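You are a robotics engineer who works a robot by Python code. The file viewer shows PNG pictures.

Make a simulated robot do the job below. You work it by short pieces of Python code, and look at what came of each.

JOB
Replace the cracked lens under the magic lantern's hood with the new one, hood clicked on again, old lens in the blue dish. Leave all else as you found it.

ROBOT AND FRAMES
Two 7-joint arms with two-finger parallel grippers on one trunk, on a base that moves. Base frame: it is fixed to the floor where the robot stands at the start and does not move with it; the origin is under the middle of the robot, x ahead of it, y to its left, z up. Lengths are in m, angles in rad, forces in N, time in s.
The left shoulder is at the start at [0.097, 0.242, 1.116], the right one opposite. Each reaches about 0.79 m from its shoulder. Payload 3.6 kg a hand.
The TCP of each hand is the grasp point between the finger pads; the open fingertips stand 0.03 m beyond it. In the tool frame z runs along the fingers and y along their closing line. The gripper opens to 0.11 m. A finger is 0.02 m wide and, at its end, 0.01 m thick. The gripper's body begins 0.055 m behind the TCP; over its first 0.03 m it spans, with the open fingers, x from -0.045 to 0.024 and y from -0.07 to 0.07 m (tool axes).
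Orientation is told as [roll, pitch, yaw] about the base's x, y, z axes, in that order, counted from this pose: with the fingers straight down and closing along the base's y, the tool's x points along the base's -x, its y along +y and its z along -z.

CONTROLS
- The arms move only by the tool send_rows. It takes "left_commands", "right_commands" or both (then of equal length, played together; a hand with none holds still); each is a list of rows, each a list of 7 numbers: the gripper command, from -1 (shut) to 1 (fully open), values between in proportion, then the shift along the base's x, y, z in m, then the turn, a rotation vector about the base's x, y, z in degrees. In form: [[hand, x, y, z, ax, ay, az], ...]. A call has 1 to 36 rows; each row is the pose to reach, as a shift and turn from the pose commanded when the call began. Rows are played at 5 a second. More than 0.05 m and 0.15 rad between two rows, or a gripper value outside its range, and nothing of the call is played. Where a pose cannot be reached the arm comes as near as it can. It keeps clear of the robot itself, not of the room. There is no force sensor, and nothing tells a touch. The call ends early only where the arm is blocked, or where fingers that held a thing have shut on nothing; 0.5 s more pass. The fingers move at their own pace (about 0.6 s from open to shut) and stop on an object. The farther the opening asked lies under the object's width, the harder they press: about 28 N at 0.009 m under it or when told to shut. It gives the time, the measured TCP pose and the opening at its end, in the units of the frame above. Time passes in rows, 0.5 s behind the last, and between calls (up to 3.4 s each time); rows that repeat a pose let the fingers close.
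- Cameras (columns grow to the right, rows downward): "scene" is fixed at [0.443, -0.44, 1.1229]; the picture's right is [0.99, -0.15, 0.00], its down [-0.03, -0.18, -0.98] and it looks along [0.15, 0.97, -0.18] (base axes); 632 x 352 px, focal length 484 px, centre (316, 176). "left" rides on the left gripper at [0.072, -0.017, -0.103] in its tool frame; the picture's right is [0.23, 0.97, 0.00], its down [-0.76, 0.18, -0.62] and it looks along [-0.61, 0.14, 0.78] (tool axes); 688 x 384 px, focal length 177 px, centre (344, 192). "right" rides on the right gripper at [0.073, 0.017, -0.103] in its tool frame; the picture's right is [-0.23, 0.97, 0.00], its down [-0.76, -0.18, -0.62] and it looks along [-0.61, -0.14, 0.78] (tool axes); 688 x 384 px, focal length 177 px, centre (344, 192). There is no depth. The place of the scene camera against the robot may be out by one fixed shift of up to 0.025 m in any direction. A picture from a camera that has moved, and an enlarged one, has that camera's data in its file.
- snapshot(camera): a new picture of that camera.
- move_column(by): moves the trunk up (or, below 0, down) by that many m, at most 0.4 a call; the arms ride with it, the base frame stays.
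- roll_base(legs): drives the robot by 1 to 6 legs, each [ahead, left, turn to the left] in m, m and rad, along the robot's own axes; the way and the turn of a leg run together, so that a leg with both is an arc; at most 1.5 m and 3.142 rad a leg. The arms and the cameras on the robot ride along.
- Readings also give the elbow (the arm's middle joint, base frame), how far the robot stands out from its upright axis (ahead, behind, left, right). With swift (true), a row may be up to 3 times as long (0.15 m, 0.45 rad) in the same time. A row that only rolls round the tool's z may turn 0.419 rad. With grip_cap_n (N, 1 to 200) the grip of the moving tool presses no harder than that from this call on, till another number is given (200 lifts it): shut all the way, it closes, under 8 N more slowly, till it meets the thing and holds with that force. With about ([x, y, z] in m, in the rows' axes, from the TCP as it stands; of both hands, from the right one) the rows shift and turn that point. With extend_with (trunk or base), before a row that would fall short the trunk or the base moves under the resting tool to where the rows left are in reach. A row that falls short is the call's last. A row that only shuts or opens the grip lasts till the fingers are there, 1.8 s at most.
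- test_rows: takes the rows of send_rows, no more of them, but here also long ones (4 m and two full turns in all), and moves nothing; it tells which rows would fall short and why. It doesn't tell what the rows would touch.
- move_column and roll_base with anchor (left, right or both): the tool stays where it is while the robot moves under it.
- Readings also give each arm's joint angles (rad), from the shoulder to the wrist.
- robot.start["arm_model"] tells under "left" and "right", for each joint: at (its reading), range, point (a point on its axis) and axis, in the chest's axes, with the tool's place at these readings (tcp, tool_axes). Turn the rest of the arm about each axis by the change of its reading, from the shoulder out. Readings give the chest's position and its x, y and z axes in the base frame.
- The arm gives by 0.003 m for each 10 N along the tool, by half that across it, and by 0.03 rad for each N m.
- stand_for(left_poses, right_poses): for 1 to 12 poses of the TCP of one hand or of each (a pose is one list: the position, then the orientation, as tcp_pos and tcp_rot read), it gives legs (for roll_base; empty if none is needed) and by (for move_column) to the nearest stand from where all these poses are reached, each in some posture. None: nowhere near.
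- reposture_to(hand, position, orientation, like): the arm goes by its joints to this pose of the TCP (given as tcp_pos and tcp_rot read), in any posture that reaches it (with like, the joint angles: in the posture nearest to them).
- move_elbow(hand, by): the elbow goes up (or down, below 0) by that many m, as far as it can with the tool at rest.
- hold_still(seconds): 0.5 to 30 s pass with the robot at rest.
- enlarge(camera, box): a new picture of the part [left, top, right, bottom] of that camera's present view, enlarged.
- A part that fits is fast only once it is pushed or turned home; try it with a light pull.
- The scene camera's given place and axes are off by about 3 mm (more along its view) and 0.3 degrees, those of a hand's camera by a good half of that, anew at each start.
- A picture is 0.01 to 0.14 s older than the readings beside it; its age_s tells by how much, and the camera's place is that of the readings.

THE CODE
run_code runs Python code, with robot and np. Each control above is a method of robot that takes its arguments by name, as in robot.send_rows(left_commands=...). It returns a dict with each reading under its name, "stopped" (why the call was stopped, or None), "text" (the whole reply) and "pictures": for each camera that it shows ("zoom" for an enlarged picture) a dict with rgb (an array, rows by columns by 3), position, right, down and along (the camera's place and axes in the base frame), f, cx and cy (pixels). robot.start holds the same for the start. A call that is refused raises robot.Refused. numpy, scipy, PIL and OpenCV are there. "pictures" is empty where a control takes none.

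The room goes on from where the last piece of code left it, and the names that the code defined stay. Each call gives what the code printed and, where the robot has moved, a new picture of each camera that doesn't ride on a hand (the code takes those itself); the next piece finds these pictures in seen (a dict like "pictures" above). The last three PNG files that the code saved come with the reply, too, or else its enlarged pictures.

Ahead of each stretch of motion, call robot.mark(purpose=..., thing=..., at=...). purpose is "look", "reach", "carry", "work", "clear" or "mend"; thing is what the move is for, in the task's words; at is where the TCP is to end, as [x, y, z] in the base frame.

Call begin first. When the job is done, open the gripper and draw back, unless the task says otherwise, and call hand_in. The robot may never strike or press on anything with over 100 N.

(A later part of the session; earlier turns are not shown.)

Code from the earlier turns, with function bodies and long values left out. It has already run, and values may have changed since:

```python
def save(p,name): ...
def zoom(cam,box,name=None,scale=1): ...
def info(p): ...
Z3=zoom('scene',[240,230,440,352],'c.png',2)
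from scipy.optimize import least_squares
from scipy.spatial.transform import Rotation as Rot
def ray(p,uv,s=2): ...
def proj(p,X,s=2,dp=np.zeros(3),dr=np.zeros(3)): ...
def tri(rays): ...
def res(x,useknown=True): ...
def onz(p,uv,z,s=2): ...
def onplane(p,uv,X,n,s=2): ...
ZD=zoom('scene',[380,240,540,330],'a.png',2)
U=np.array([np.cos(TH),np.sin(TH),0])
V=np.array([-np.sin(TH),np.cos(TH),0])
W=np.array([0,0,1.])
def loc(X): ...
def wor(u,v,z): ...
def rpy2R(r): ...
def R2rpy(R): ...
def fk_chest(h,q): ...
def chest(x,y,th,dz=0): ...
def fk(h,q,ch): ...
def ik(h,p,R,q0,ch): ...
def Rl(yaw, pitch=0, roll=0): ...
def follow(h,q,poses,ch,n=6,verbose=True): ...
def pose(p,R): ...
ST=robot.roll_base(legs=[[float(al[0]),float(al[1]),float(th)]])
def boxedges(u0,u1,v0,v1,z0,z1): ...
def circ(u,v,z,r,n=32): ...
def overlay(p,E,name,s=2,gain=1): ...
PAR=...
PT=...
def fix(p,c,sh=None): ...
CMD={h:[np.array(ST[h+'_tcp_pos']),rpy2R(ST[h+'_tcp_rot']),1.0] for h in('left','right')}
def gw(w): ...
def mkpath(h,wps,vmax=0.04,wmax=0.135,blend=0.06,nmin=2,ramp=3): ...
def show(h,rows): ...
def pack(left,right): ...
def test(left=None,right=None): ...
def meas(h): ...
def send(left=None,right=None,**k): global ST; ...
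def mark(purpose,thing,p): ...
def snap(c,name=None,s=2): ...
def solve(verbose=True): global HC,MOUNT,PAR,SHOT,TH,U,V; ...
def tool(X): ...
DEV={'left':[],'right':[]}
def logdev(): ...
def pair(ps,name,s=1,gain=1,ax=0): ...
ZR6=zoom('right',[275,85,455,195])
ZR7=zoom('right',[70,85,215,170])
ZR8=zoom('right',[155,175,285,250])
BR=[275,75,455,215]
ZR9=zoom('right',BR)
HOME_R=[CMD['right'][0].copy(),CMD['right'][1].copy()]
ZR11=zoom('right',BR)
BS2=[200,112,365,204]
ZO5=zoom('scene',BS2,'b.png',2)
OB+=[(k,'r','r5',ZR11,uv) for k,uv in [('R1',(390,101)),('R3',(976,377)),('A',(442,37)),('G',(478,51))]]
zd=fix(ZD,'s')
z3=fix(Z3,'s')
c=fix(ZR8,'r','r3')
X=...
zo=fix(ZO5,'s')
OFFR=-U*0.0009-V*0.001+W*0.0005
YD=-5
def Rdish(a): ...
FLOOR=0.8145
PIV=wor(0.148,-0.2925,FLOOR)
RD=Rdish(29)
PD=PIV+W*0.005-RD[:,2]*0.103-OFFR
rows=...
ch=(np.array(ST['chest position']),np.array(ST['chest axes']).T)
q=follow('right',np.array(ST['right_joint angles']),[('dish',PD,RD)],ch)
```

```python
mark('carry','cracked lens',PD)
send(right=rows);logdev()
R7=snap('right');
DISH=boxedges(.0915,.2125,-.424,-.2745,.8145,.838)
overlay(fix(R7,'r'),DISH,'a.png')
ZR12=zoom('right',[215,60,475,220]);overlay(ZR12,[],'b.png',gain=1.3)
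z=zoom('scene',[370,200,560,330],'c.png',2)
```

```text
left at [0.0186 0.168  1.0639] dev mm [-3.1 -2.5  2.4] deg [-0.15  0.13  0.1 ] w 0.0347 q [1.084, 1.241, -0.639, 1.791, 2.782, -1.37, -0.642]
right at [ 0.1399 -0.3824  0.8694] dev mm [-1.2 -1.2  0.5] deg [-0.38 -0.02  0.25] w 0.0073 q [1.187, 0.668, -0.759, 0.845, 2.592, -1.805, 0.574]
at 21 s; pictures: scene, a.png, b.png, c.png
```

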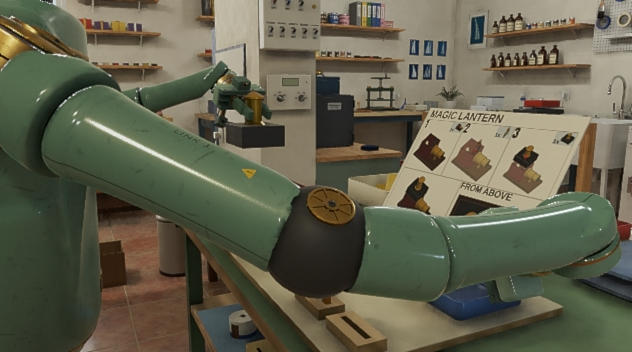

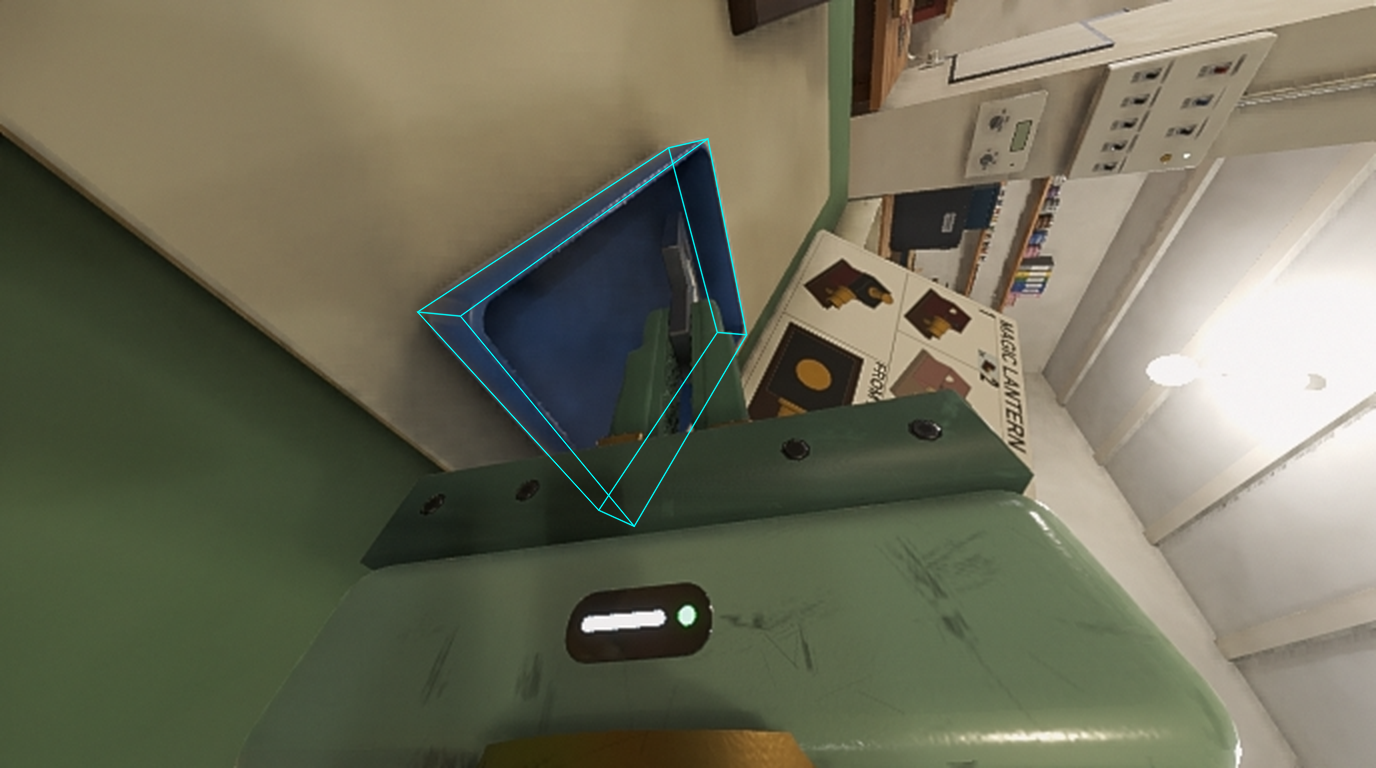

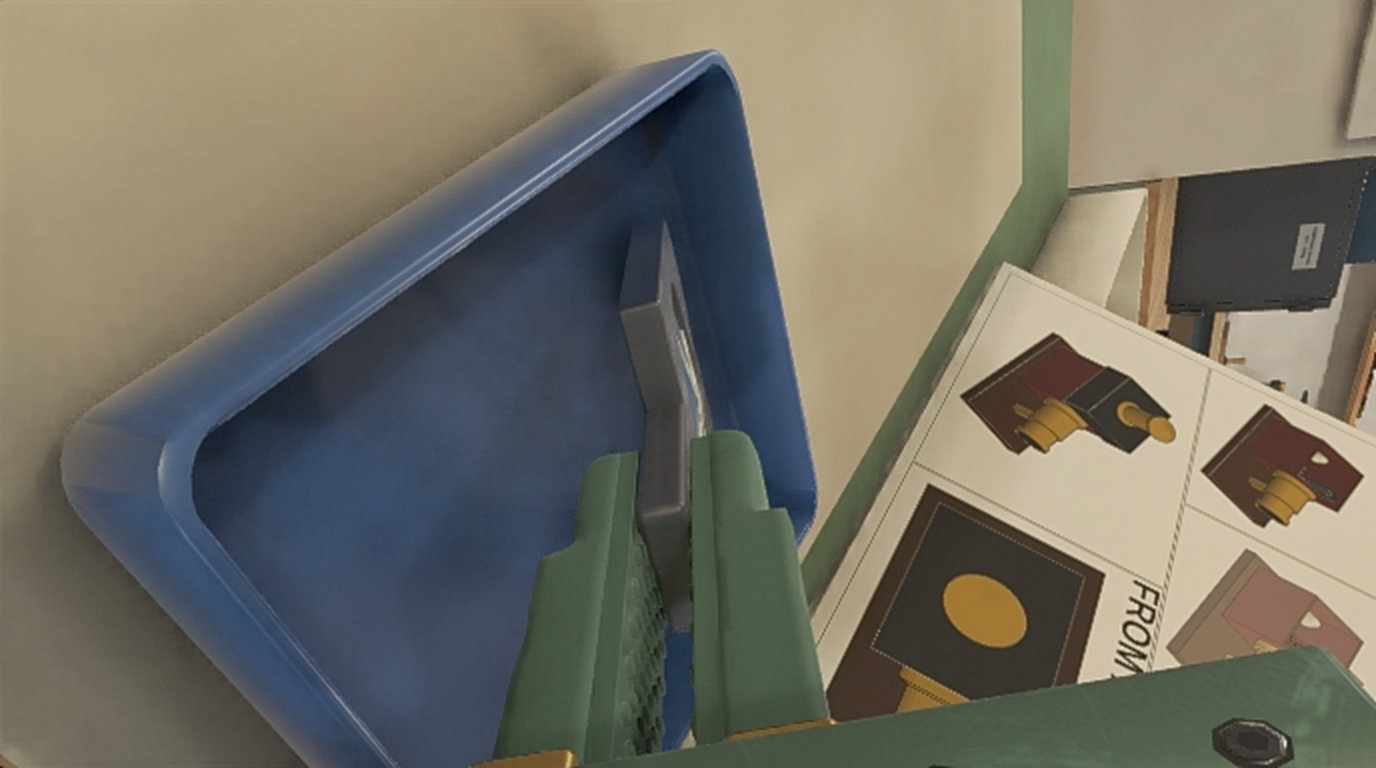

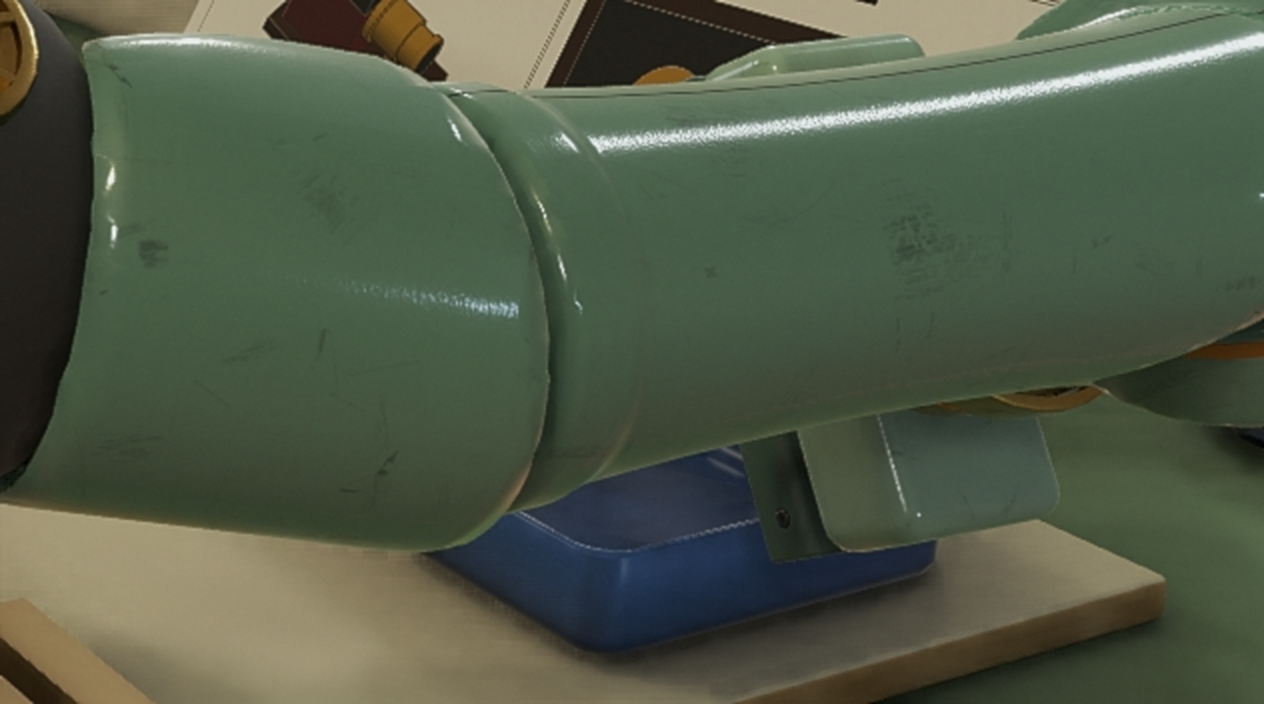

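```python
back=-RD[:,2].copy();back[2]=0;back/=np.linalg.norm(back)
def tipwp(x,z,a,w,slow=3):
    R=Rdish(a);tip=PIV+back*x+W*z
    return (tip-R[:,2]*0.03+R[:,1]*w/2-OFFR,R,gw(w),slow)
print(RD[:,1])
wps=[tipwp(0.069,0.031,29,0.021,8),tipwp(0.081,0.019,41,0.026),tipwp(0.103,0.019,56,0.026)]
rows=mkpath('right',wps,ramp=1.5,blend=0.03,wmax=0.09)
rows=np.vstack([[gw(0.013),0,0,0,0,0,0],rows]);rows[:,0]=np.maximum(rows[:,0],gw(0.013))
show('right',rows);t=test(right=rows);print(t)
if t.startswith('every'):
    mark('clear','cracked lens',wps[-1][0])
    send(right=rows);logdev()
    ZR13=zoom('right',[215,60,475,240]);overlay(ZR13,[],'b.png',gain=1.3)
```

```text
[-0.1004  0.4743  0.8746]
-0.76 [ 0.141  -0.3812  0.8689] [0. 0. 0.]
-0.72 [ 0.141  -0.3819  0.8681] [-1.4 -0.3  0. ]
-0.57 [ 0.1408 -0.3838  0.8655] [-6.  -1.3  0. ]
-0.54 [ 0.1406 -0.3859  0.8632] [-10.7  -2.3   0. ]
-0.53 [ 0.1403 -0.3897  0.8632] [-15.4  -3.3   0. ]
-0.53 [ 0.1399 -0.3942  0.864 ] [-20.1  -4.3   0. ]
-0.53 [ 0.1395 -0.3986  0.8649] [-24.8  -5.3   0. ]
-0.53 [ 0.1394 -0.4001  0.8651] [-26.4  -5.6   0. ]
every row is in reach
left at [0.0187 0.168  1.0636] dev mm [-3.  -2.4  2.1] deg [-0.15  0.13  0.1 ] w 0.0347 q [1.084, 1.241, -0.639, 1.791, 2.782, -1.37, -0.642]
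right at [ 0.1383 -0.4031  0.8669] dev mm [-1.1 -3.   1.8] deg [0.16 0.16 0.13] w 0.0261 q [1.307, 0.738, -0.939, 1.052, 2.251, -1.785, 0.819]
at 24 s; pictures: scene, b.png
```

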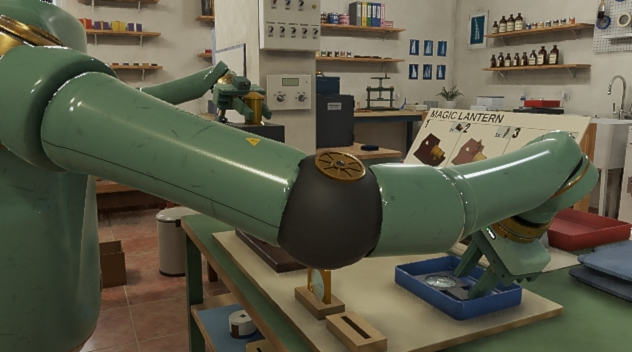

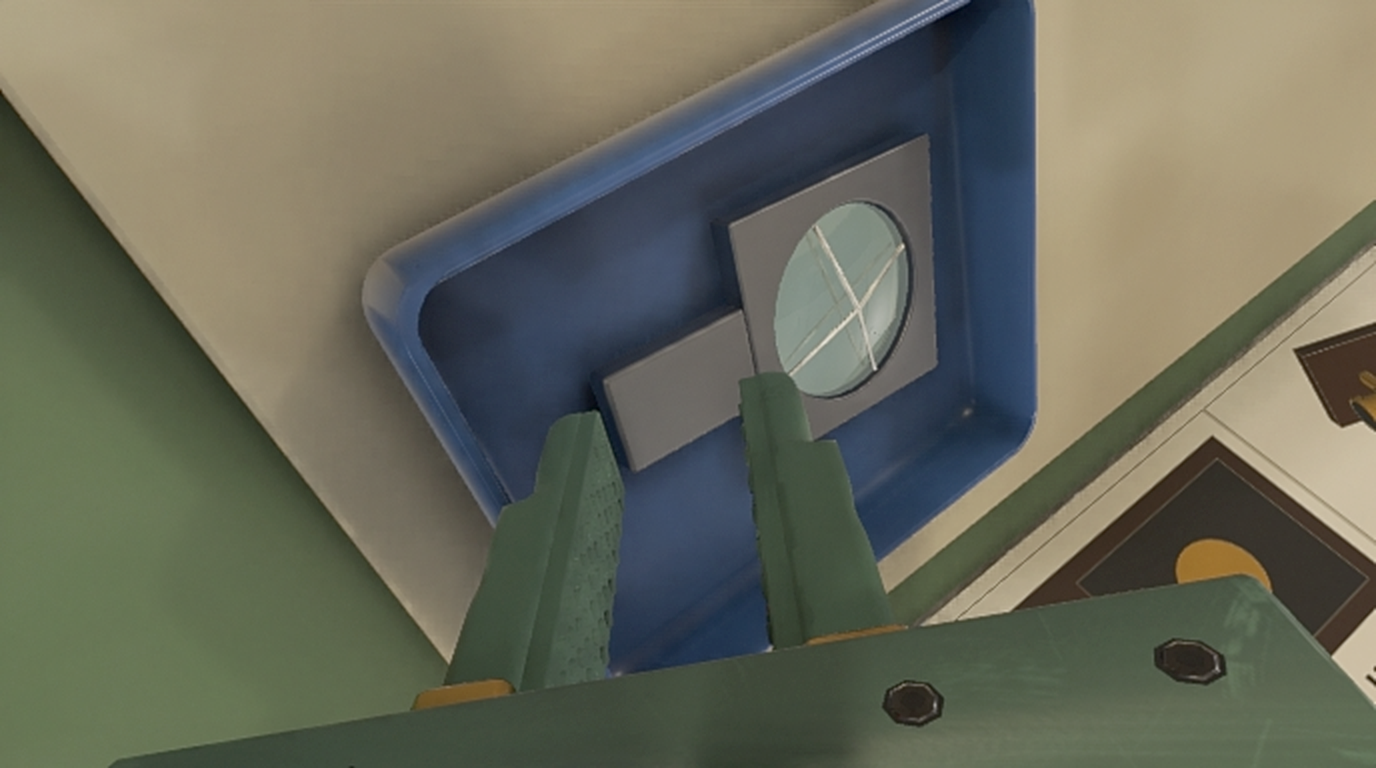

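```python
RN=Rl(90);PN=wor(PAR['nu'],PAR['nv'],PAR['nz2']+0.0395)-OFFR
p0=CMD['right'][0]
rows=mkpath('right',[(p0+W*0.045-U*0.015+V*0.005,Rl(8,0,27),gw(0.026)),(PN+W*0.018+U*0.025-V*0.012,Rl(80,0,2),gw(0.026)),(PN,RN,gw(0.026),1.5)],ramp=2.5)
show('right',rows);t=test(right=rows);print(t)
if t.startswith('every'):
    mark('reach','new lens',PN-W*0.0355)
    send(right=rows);logdev()
    ZR14=zoom('right',[275,85,455,195]);overlay(ZR14,[],'a.png',gain=1.3)
    ZN2=zoom('scene',[262,205,388,275],'b.png',2)
```

```text
-0.53 [ 0.1379 -0.3996  0.8697] [-0.7 -0.2  1.3]
-0.53 [ 0.1333 -0.398   0.8831] [-2.7 -0.9  5.2]
-0.53 [ 0.1247 -0.3946  0.903 ] [-5.7 -2.2 11.8]
-0.53 [ 0.1125 -0.3884  0.9143] [-7.7 -4.3 18.5]
-0.53 [ 0.0982 -0.3804  0.9205] [-9.2 -6.8 25.3]
-0.53 [ 0.0837 -0.3723  0.9262] [-10.5  -9.4  32.1]
-0.53 [ 0.0693 -0.3642  0.932 ] [-11.9 -11.9  38.9]
-0.53 [ 0.0548 -0.3561  0.9377] [-13.3 -14.5  45.7]
-0.53 [ 0.0403 -0.348   0.9435] [-14.6 -17.   52.5]
-0.53 [ 0.0258 -0.3398  0.9492] [-15.9 -19.6  59.3]
-0.53 [ 0.0114 -0.3317  0.9549] [-17.2 -22.2  66. ]
-0.53 [-0.0031 -0.3236  0.9606] [-18.5 -24.8  72.8]
-0.53 [-0.0179 -0.3154  0.9647] [-19.6 -27.4  79.6]
-0.53 [-0.0345 -0.307   0.9603] [-19.8 -30.3  86.5]
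-0.53 [-0.0453 -0.3017  0.9534] [-19.5 -32.2  90.6]
-0.53 [-0.0489 -0.3     0.9509] [-19.4 -32.8  91.9]
every row is in reach
left at [0.0187 0.1682 1.0638] dev mm [-3.1 -2.3  2.3] deg [-0.15  0.13  0.1 ] w 0.0347 q [1.084, 1.241, -0.639, 1.791, 2.782, -1.37, -0.642]
right at [-0.048  -0.3016  0.9514] dev mm [ 0.9 -1.7  0.5] deg [-0.17  0.06  0.19] w 0.0261 q [1.482, 0.829, -1.119, 2.147, 2.417, -2.386, 0.588]
at 27 s; pictures: scene, a.png, b.png
```

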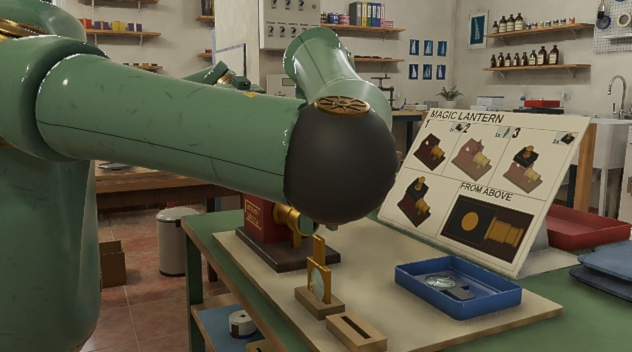

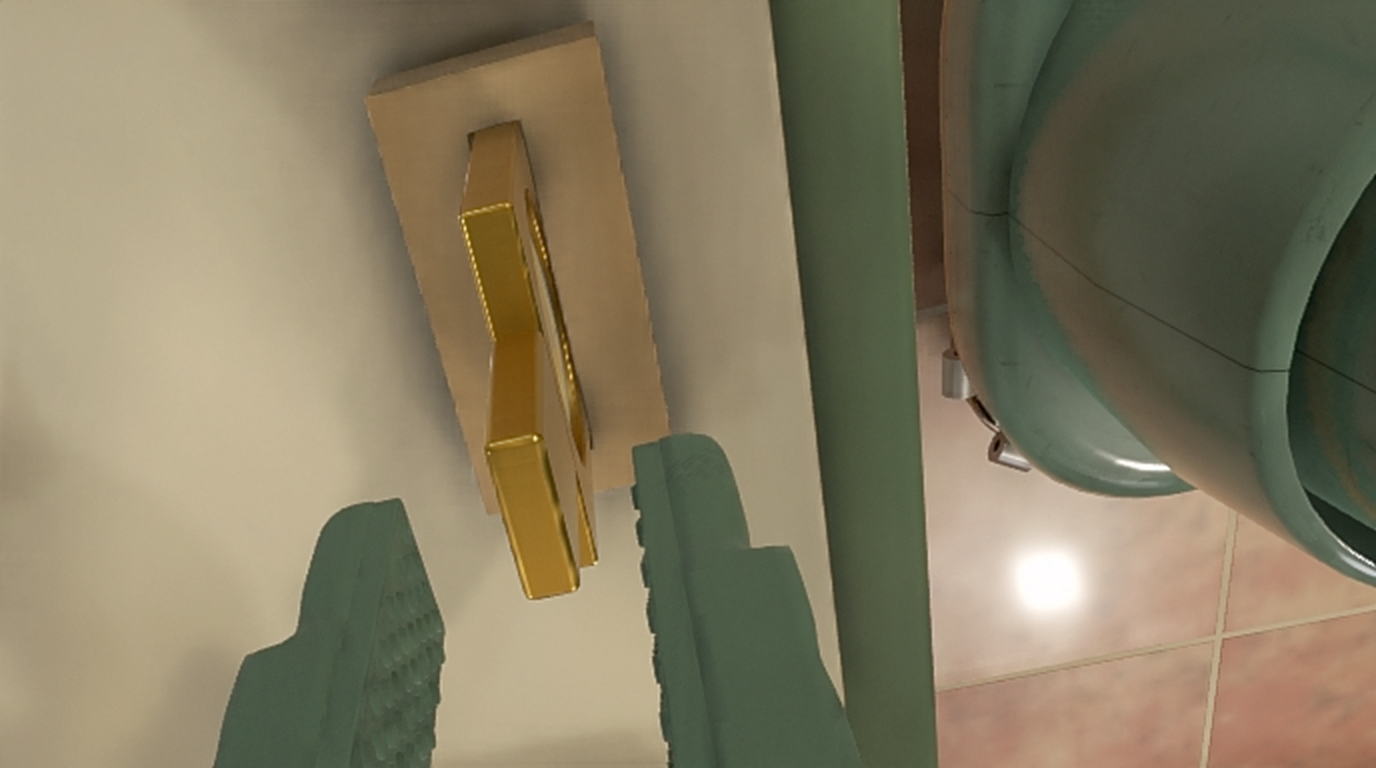

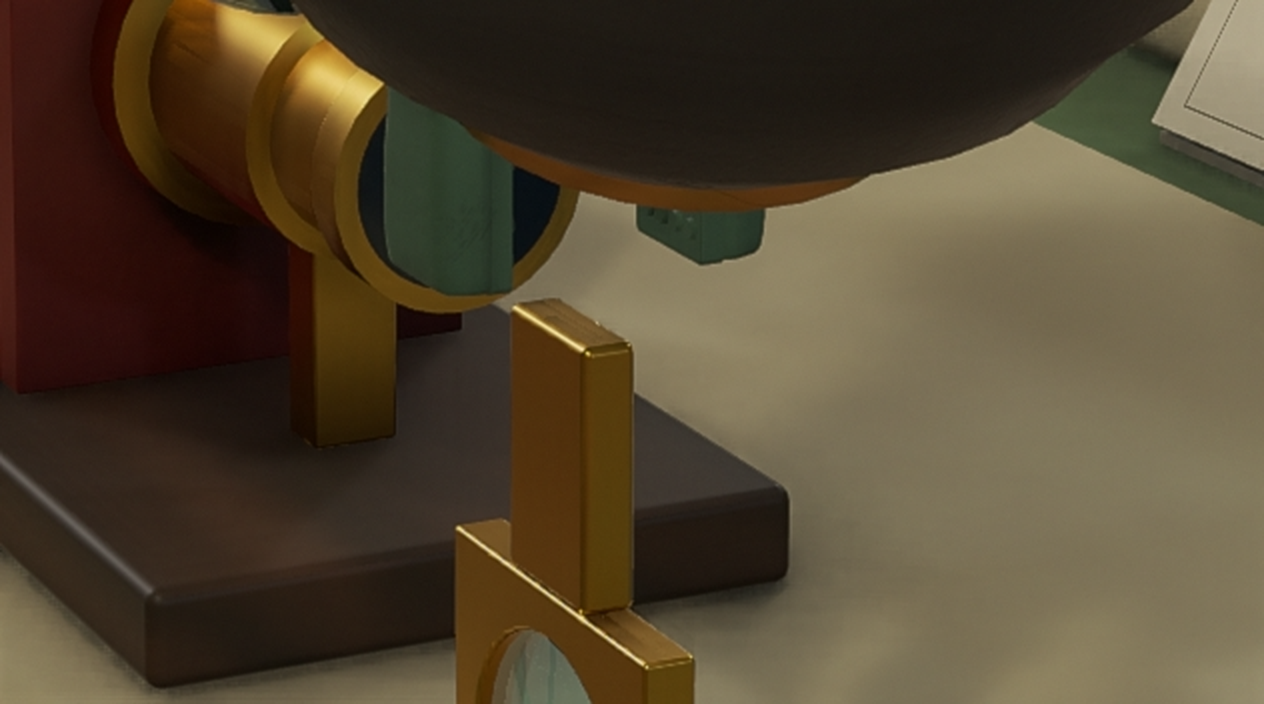

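```python
p,R=meas('right')
def totool(pic):
    c=fix(pic,'r');q=dict(c);q['position']=R.T@(c['position']-p)
    for k in('right','down','along'): q[k]=R.T@c[k]
    return q
CT=totool(ZR14)
def tcam(pic): q=dict(CT);q.update({k:pic[k] for k in('f','cx','cy','rgb')});return q
tw,nt,nw=0.0115,0.0033,0.0297
LP=np.array([[tw,-nt,0],[tw,nt,0],[-tw,nt,0],[-tw,-nt,0],[nw,-nt-.0003,.0382],[nw,nt+.0003,.0382]])
def fitlens(pic,uv,idx=slice(None)):
    c=tcam(pic);s=least_squares(lambda t:(proj(c,LP[idx]+t)-np.array(uv)).ravel(),[0,0,0.02]);return s.x*1000,np.round(s.fun,1)
print('old pre',fitlens(ZR6,[(492,436),(547,424),(585,580),(534,590),(465,200),(516,188)]))
print('new pre',fitlens(ZR14,[(487,448),(542,436),(579,590),(528,601),(461,216),(512,205)]))
print('old open',fitlens(ZR9,[(526,506),(578,496),(612,633),(563,641),(503,276),(551,265)]))
print('old held',fitlens(ZR11,[(521,506),(574,496),(558,640),(500,276),(548,264)],[0,1,3,4,5]))
zn=fix(ZN2,'s')
print([loc(onplane(zn,uv,wor(0,PAR['nv']-0.0025-0.0092,0),V)) for uv in[(511,291),(703,264)]])
print([loc(onplane(zn,uv,wor(0,PAR['nv']-0.0115,0),V)) for uv in[(585,351),(631,345)]])
```

```text
old pre (array([-0.2961,  2.7171, 39.64  ]), array([ 1.1, -0.6, -2.2, -0.2, -1.1,  0.5,  2.4,  0.3,  0.5,  0.4, -0.5, -0.4]))
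new pre (array([-2.6117,  1.4348, 41.3287]), array([ 1.4,  0.7, -3. ,  1.3, -1. ,  0.3,  3.3, -1.2,  0.7,  0.1, -1.2, -1.4]))
old open (array([-0.6043,  2.5106,  6.3304]), array([ 0.8,  1.2, -2.4,  1. ,  0. , -1. ,  4.8, -0.7, -0.7, -0.3, -2.5, -0.6]))
old held (array([-0.5468,  1.933 ,  6.6586]), array([ 1.6,  0.5, -2.8,  0.3,  5.9, -0.7, -1.4, -0.4, -3.3,  0.2]))
[array([-0.0646, -0.3127,  0.9219]), array([-0.0358, -0.3127,  0.9219])]
[array([-0.0535, -0.3125,  0.912 ]), array([-0.0466, -0.3125,  0.9119])]
at 27 s; pictures: none, as the robot has not moved
```

```python
pg=CMD['right'][0]+V*0.0023+U*0.0003-W*0.0357
send(right=mkpath('right',[(pg,RN,gw(0.02),2.5)],ramp=2));logdev()
ZR15=zoom('right',BR)
send(right=[[-1,0,0,0,0,0,0]]);logdev()
ZR16=zoom('right',BR)
pair([ZR15,ZR16],'a.png',2,1.3)
```

```text
left at [0.0187 0.1682 1.0638] dev mm [-3.1 -2.3  2.3] deg [-0.15  0.13  0.1 ] w 0.0347 q [1.084, 1.241, -0.639, 1.791, 2.782, -1.37, -0.642]
right at [-0.0494 -0.2995  0.9159] dev mm [-0.7 -1.9  0.7] deg [-0.17  0.17  0.07] w 0.0206 q [1.365, 0.819, -1.103, 2.147, 2.285, -2.347, 0.536]
left at [0.0187 0.1681 1.0637] dev mm [-3.1 -2.4  2.2] deg [-0.15  0.13  0.1 ] w 0.0347 q [1.084, 1.241, -0.639, 1.791, 2.782, -1.37, -0.642]
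right at [-0.0496 -0.299   0.9156] dev mm [-1.  -1.4  0.4] deg [-0.17  0.17  0.07] w 0.0077 q [1.365, 0.819, -1.103, 2.147, 2.283, -2.347, 0.538]
at 29 s; pictures: scene, a.png
```

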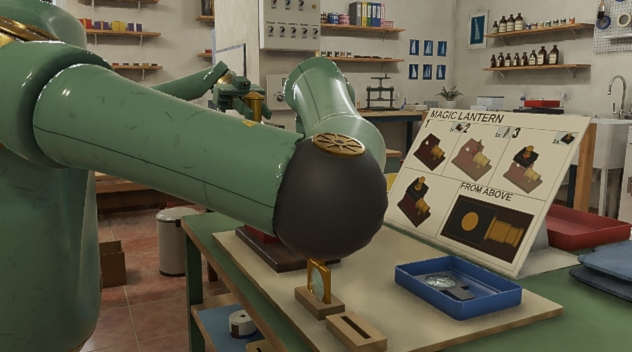

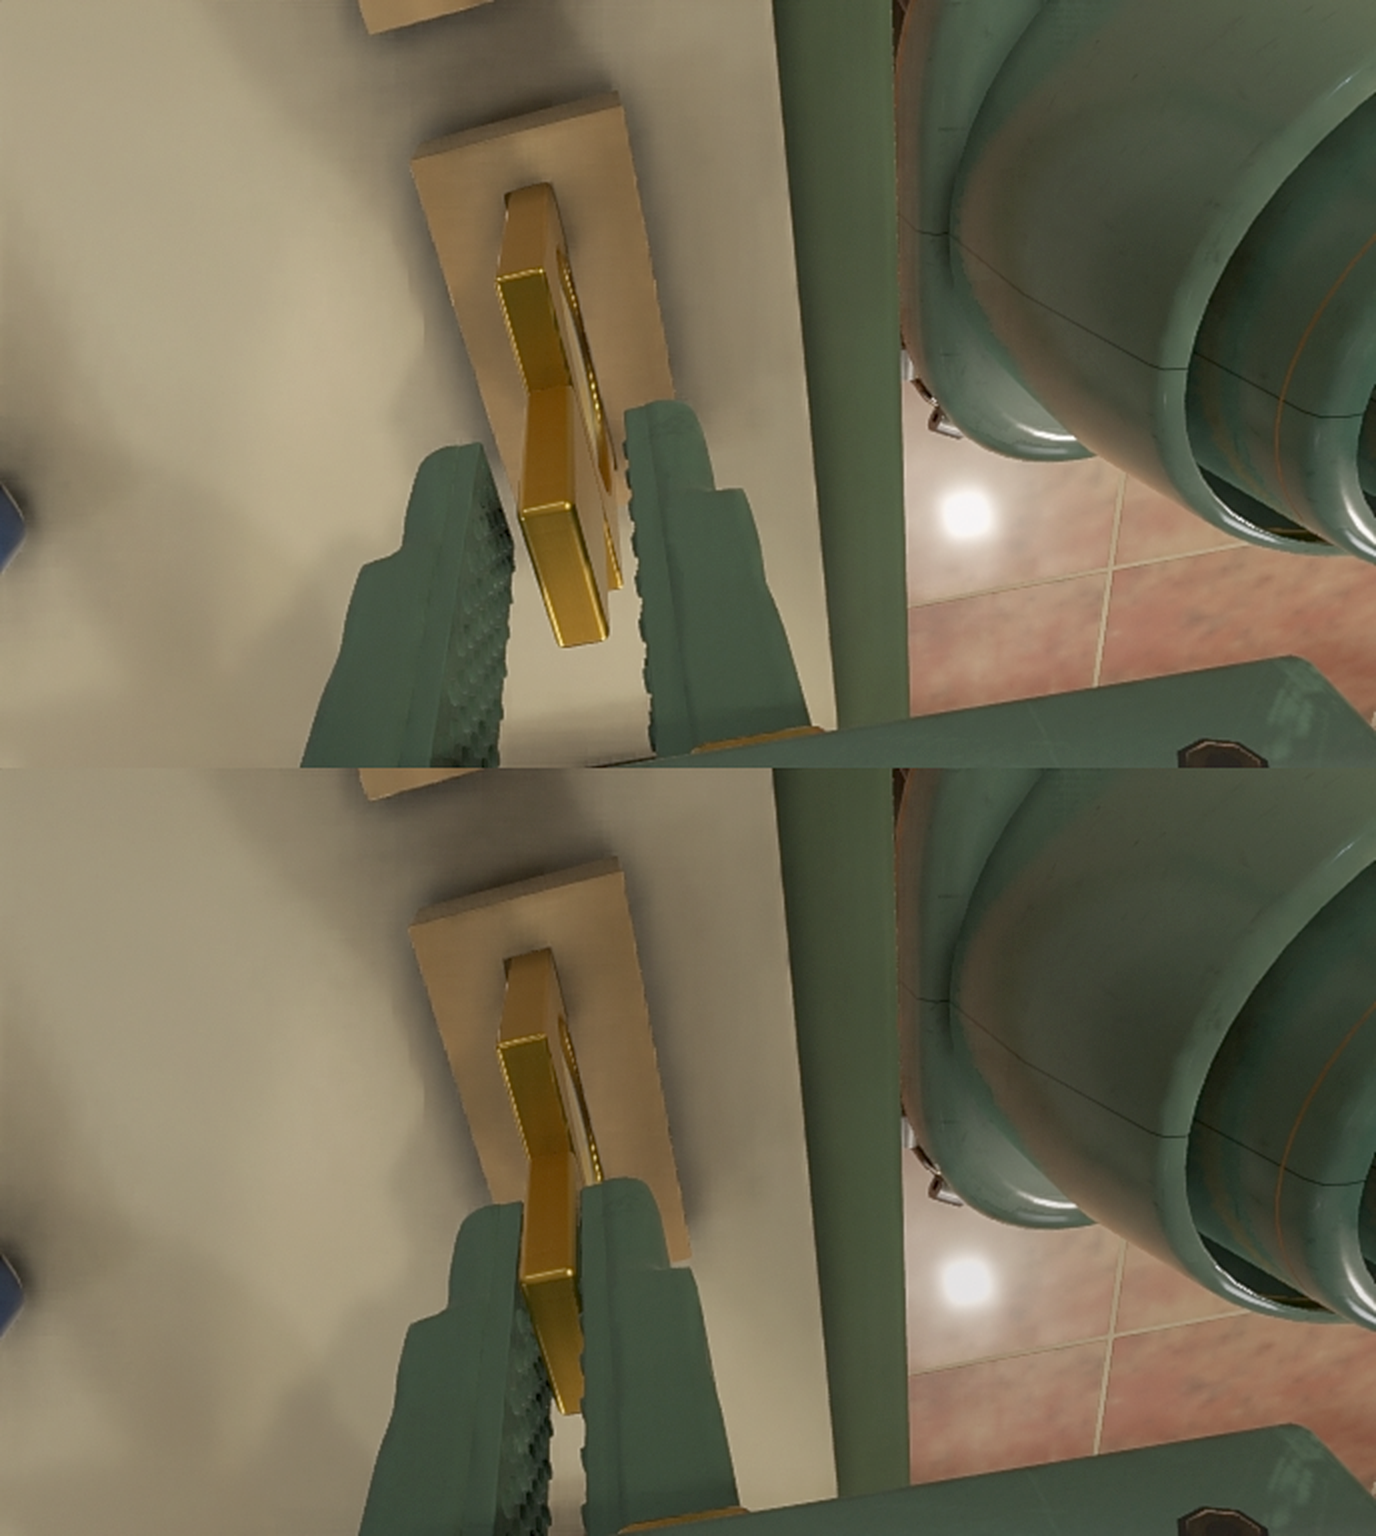

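```python
p0=CMD['right'][0];PA=HOME_R[0]+W*0.09+V*0.0004-U*0.0005
rows=mkpath('right',[(p0+W*0.05,RN,-1,2.4),(wor(-0.025,-0.18,1.06),Rl(30),-1),(PA,HOME_R[1],-1)],ramp=2.5)
show('right',rows);t=test(right=rows);print(t)
if t.startswith('every'):
    mark('carry','new lens',HOME_R[0])
    send(right=rows);logdev()
    ZR17=zoom('right',BR);ZO6=zoom('scene',BS2)
    pair([ZR11,ZR17],'a.png',2,1.5);pair([ZO5,ZO6],'b.png',2)
```

```text
-1.0 [-0.0486 -0.2977  0.9183] [0. 0. 0.]
-1.0 [-0.0486 -0.2977  0.9277] [ 0.  0. -0.]
-1.0 [-0.0486 -0.2976  0.9433] [ 0.  0. -0.]
-1.0 [-0.0483 -0.2962  0.9585] [ 0.   0.  -0.8]
-1.0 [-0.0467 -0.2883  0.9718] [ 0.   0.  -4.8]
-1.0 [-0.0441 -0.2749  0.9835] [  0.    0.  -11.6]
-1.0 [-0.0412 -0.2607  0.995 ] [  0.    0.  -18.9]
-1.0 [-0.0383 -0.2464  1.0065] [  0.    0.  -26.1]
-1.0 [-0.0355 -0.2322  1.018 ] [  0.    0.  -33.4]
-1.0 [-0.0326 -0.218   1.0294] [  0.   -0.  -40.6]
-1.0 [-0.0298 -0.2037  1.0409] [  0.   -0.  -47.9]
-1.0 [-0.0267 -0.1884  1.0517] [  0.   -0.  -55.2]
-1.0 [-0.0225 -0.1652  1.0577] [  0.   -0.  -62.4]
-1.0 [-0.0167 -0.1314  1.0572] [  0.   -0.  -69.7]
-1.0 [-0.0105 -0.0952  1.0552] [  0.   -0.  -76.9]
-1.0 [-0.0043 -0.0588  1.0531] [  0.   -0.  -84.2]
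-1.0 [-0.0006 -0.037   1.0519] [  0.   -0.  -88.5]
-1.0 [ 0.0006 -0.0298  1.0515] [  0.  -0. -90.]
every row is in reach
left at [0.0188 0.1681 1.0637] dev mm [-3.  -2.3  2.2] deg [-0.15  0.13  0.1 ] w 0.0347 q [1.082, 1.239, -0.639, 1.791, 2.782, -1.37, -0.644]
right at [-0.0026 -0.0316  1.0527] dev mm [-3.2 -1.9  1.2] deg [ 0.4  -0.06 -0.02] w 0.0076 q [2.129, -0.019, -1.595, 1.332, 2.56, -1.974, 2.0]
at 33 s; pictures: scene, a.png, b.png
```

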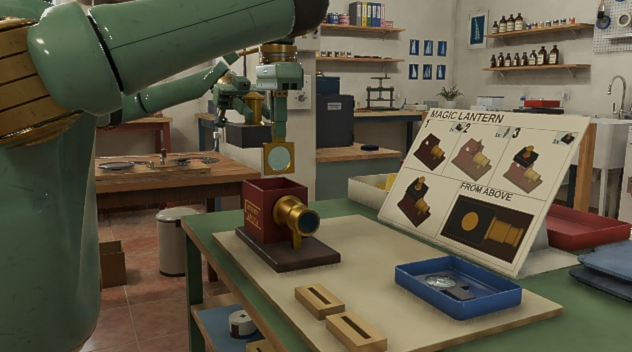

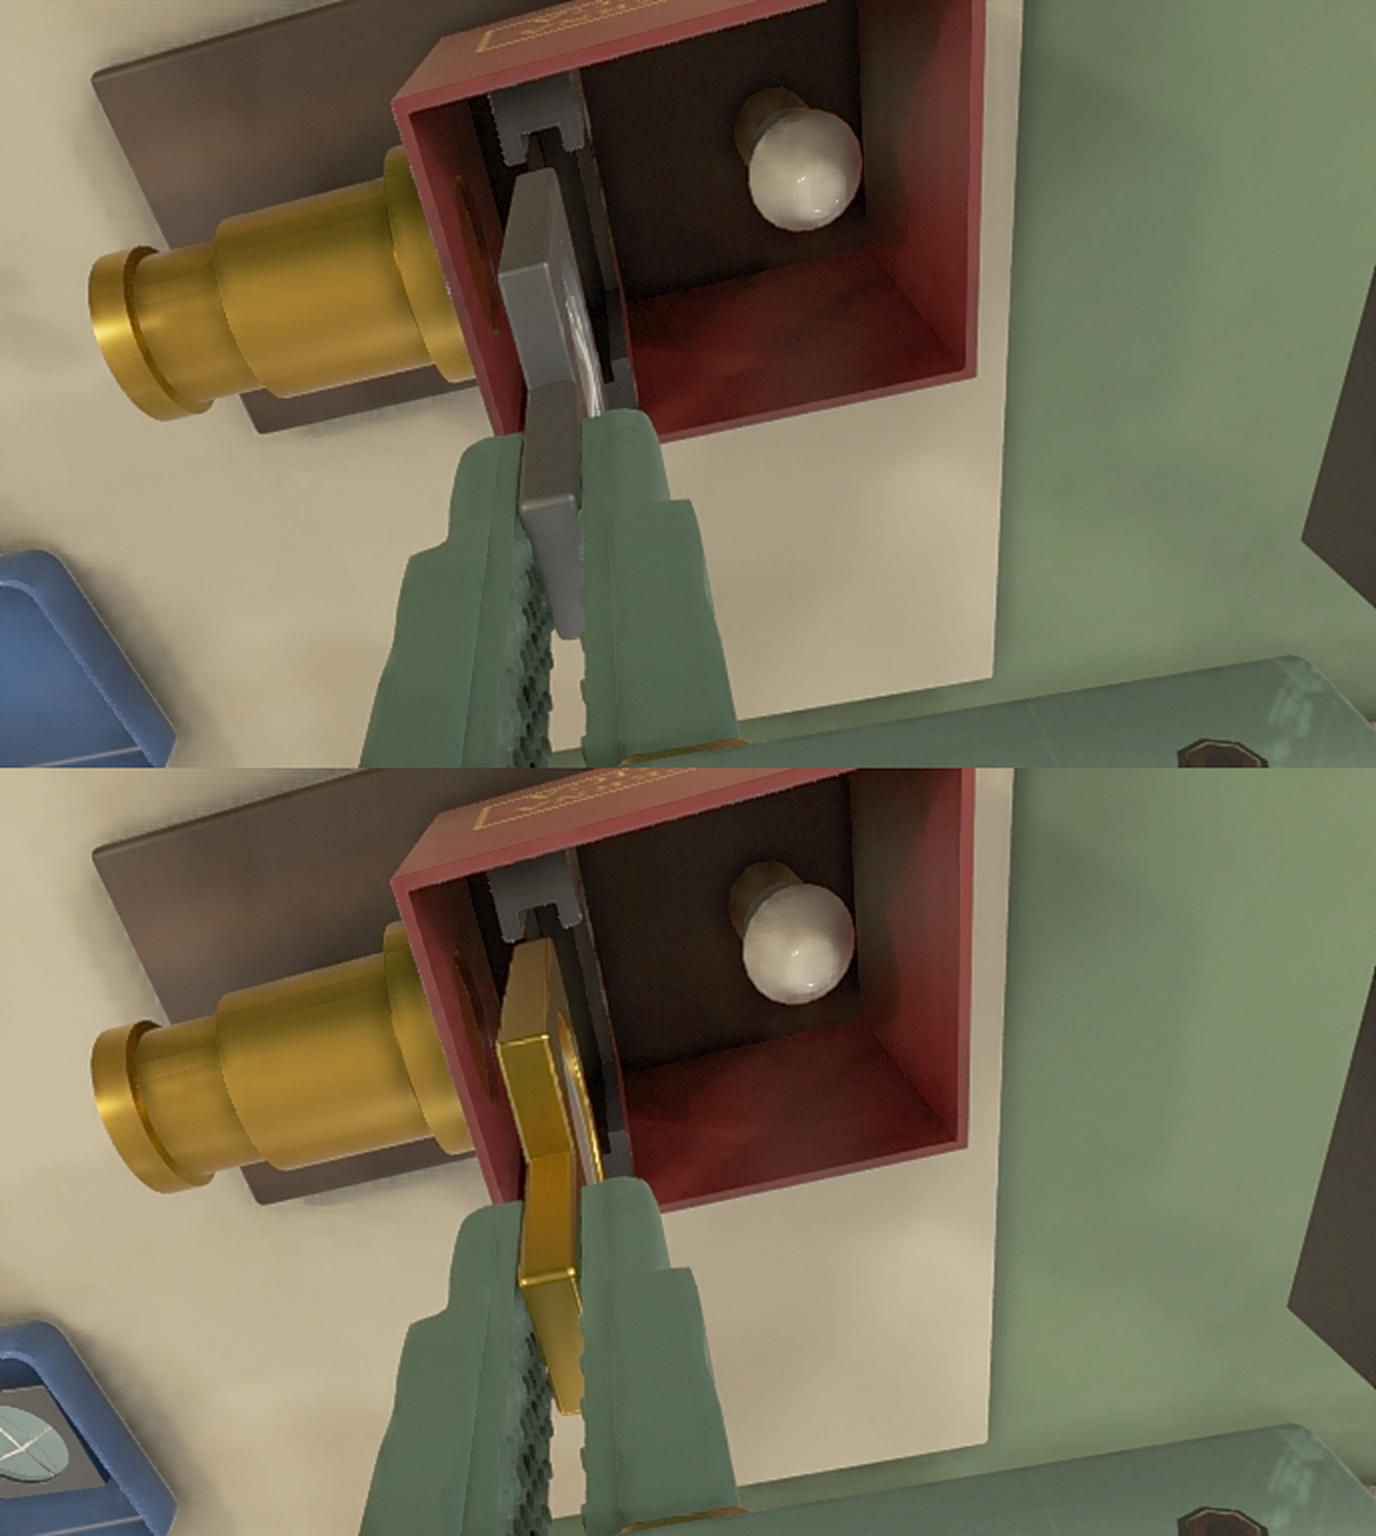

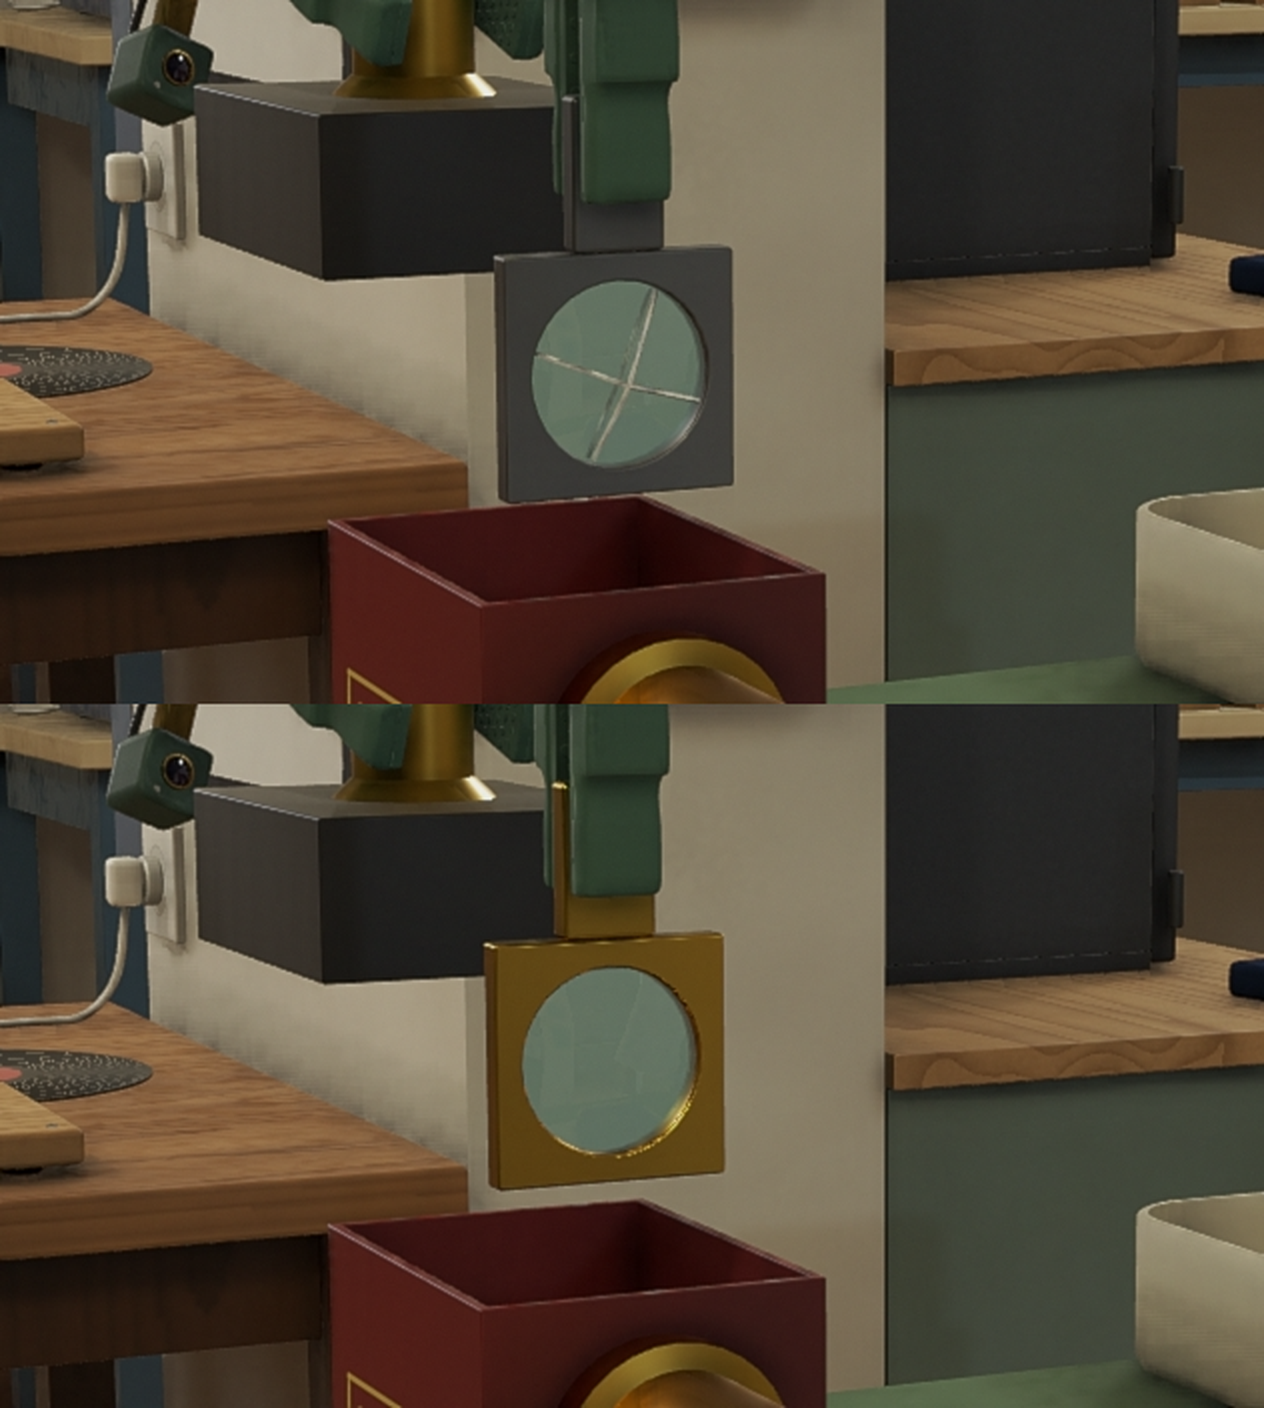

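```python
p1=CMD['right'][0]+U*0.0012-W*0.029
send(right=mkpath('right',[(p1,HOME_R[1],-1,3)],ramp=2));logdev()
BR2=[295,88,403,148]
ZR18=zoom('right',BR2);overlay(ZR18,[],'a.png',gain=1.7)
ZR19=zoom('right',BR);overlay(ZR19,[],'b.png',gain=1.7)
ZO7=zoom('scene',[222,150,328,209],'c.png',2)
```

```text
left at [0.0187 0.1683 1.0637] dev mm [-3.  -2.2  2.2] deg [-0.15  0.13  0.1 ] w 0.0347 q [1.08, 1.239, -0.641, 1.789, 2.782, -1.37, -0.646]
right at [ 0.0008 -0.0311  1.0239] dev mm [-1.  -1.3  1.4] deg [0.34 0.   0.1 ] w 0.0076 q [2.053, -0.012, -1.595, 1.363, 2.47, -1.939, 2.0]
at 35 s; pictures: scene, a.png, b.png, c.png
```

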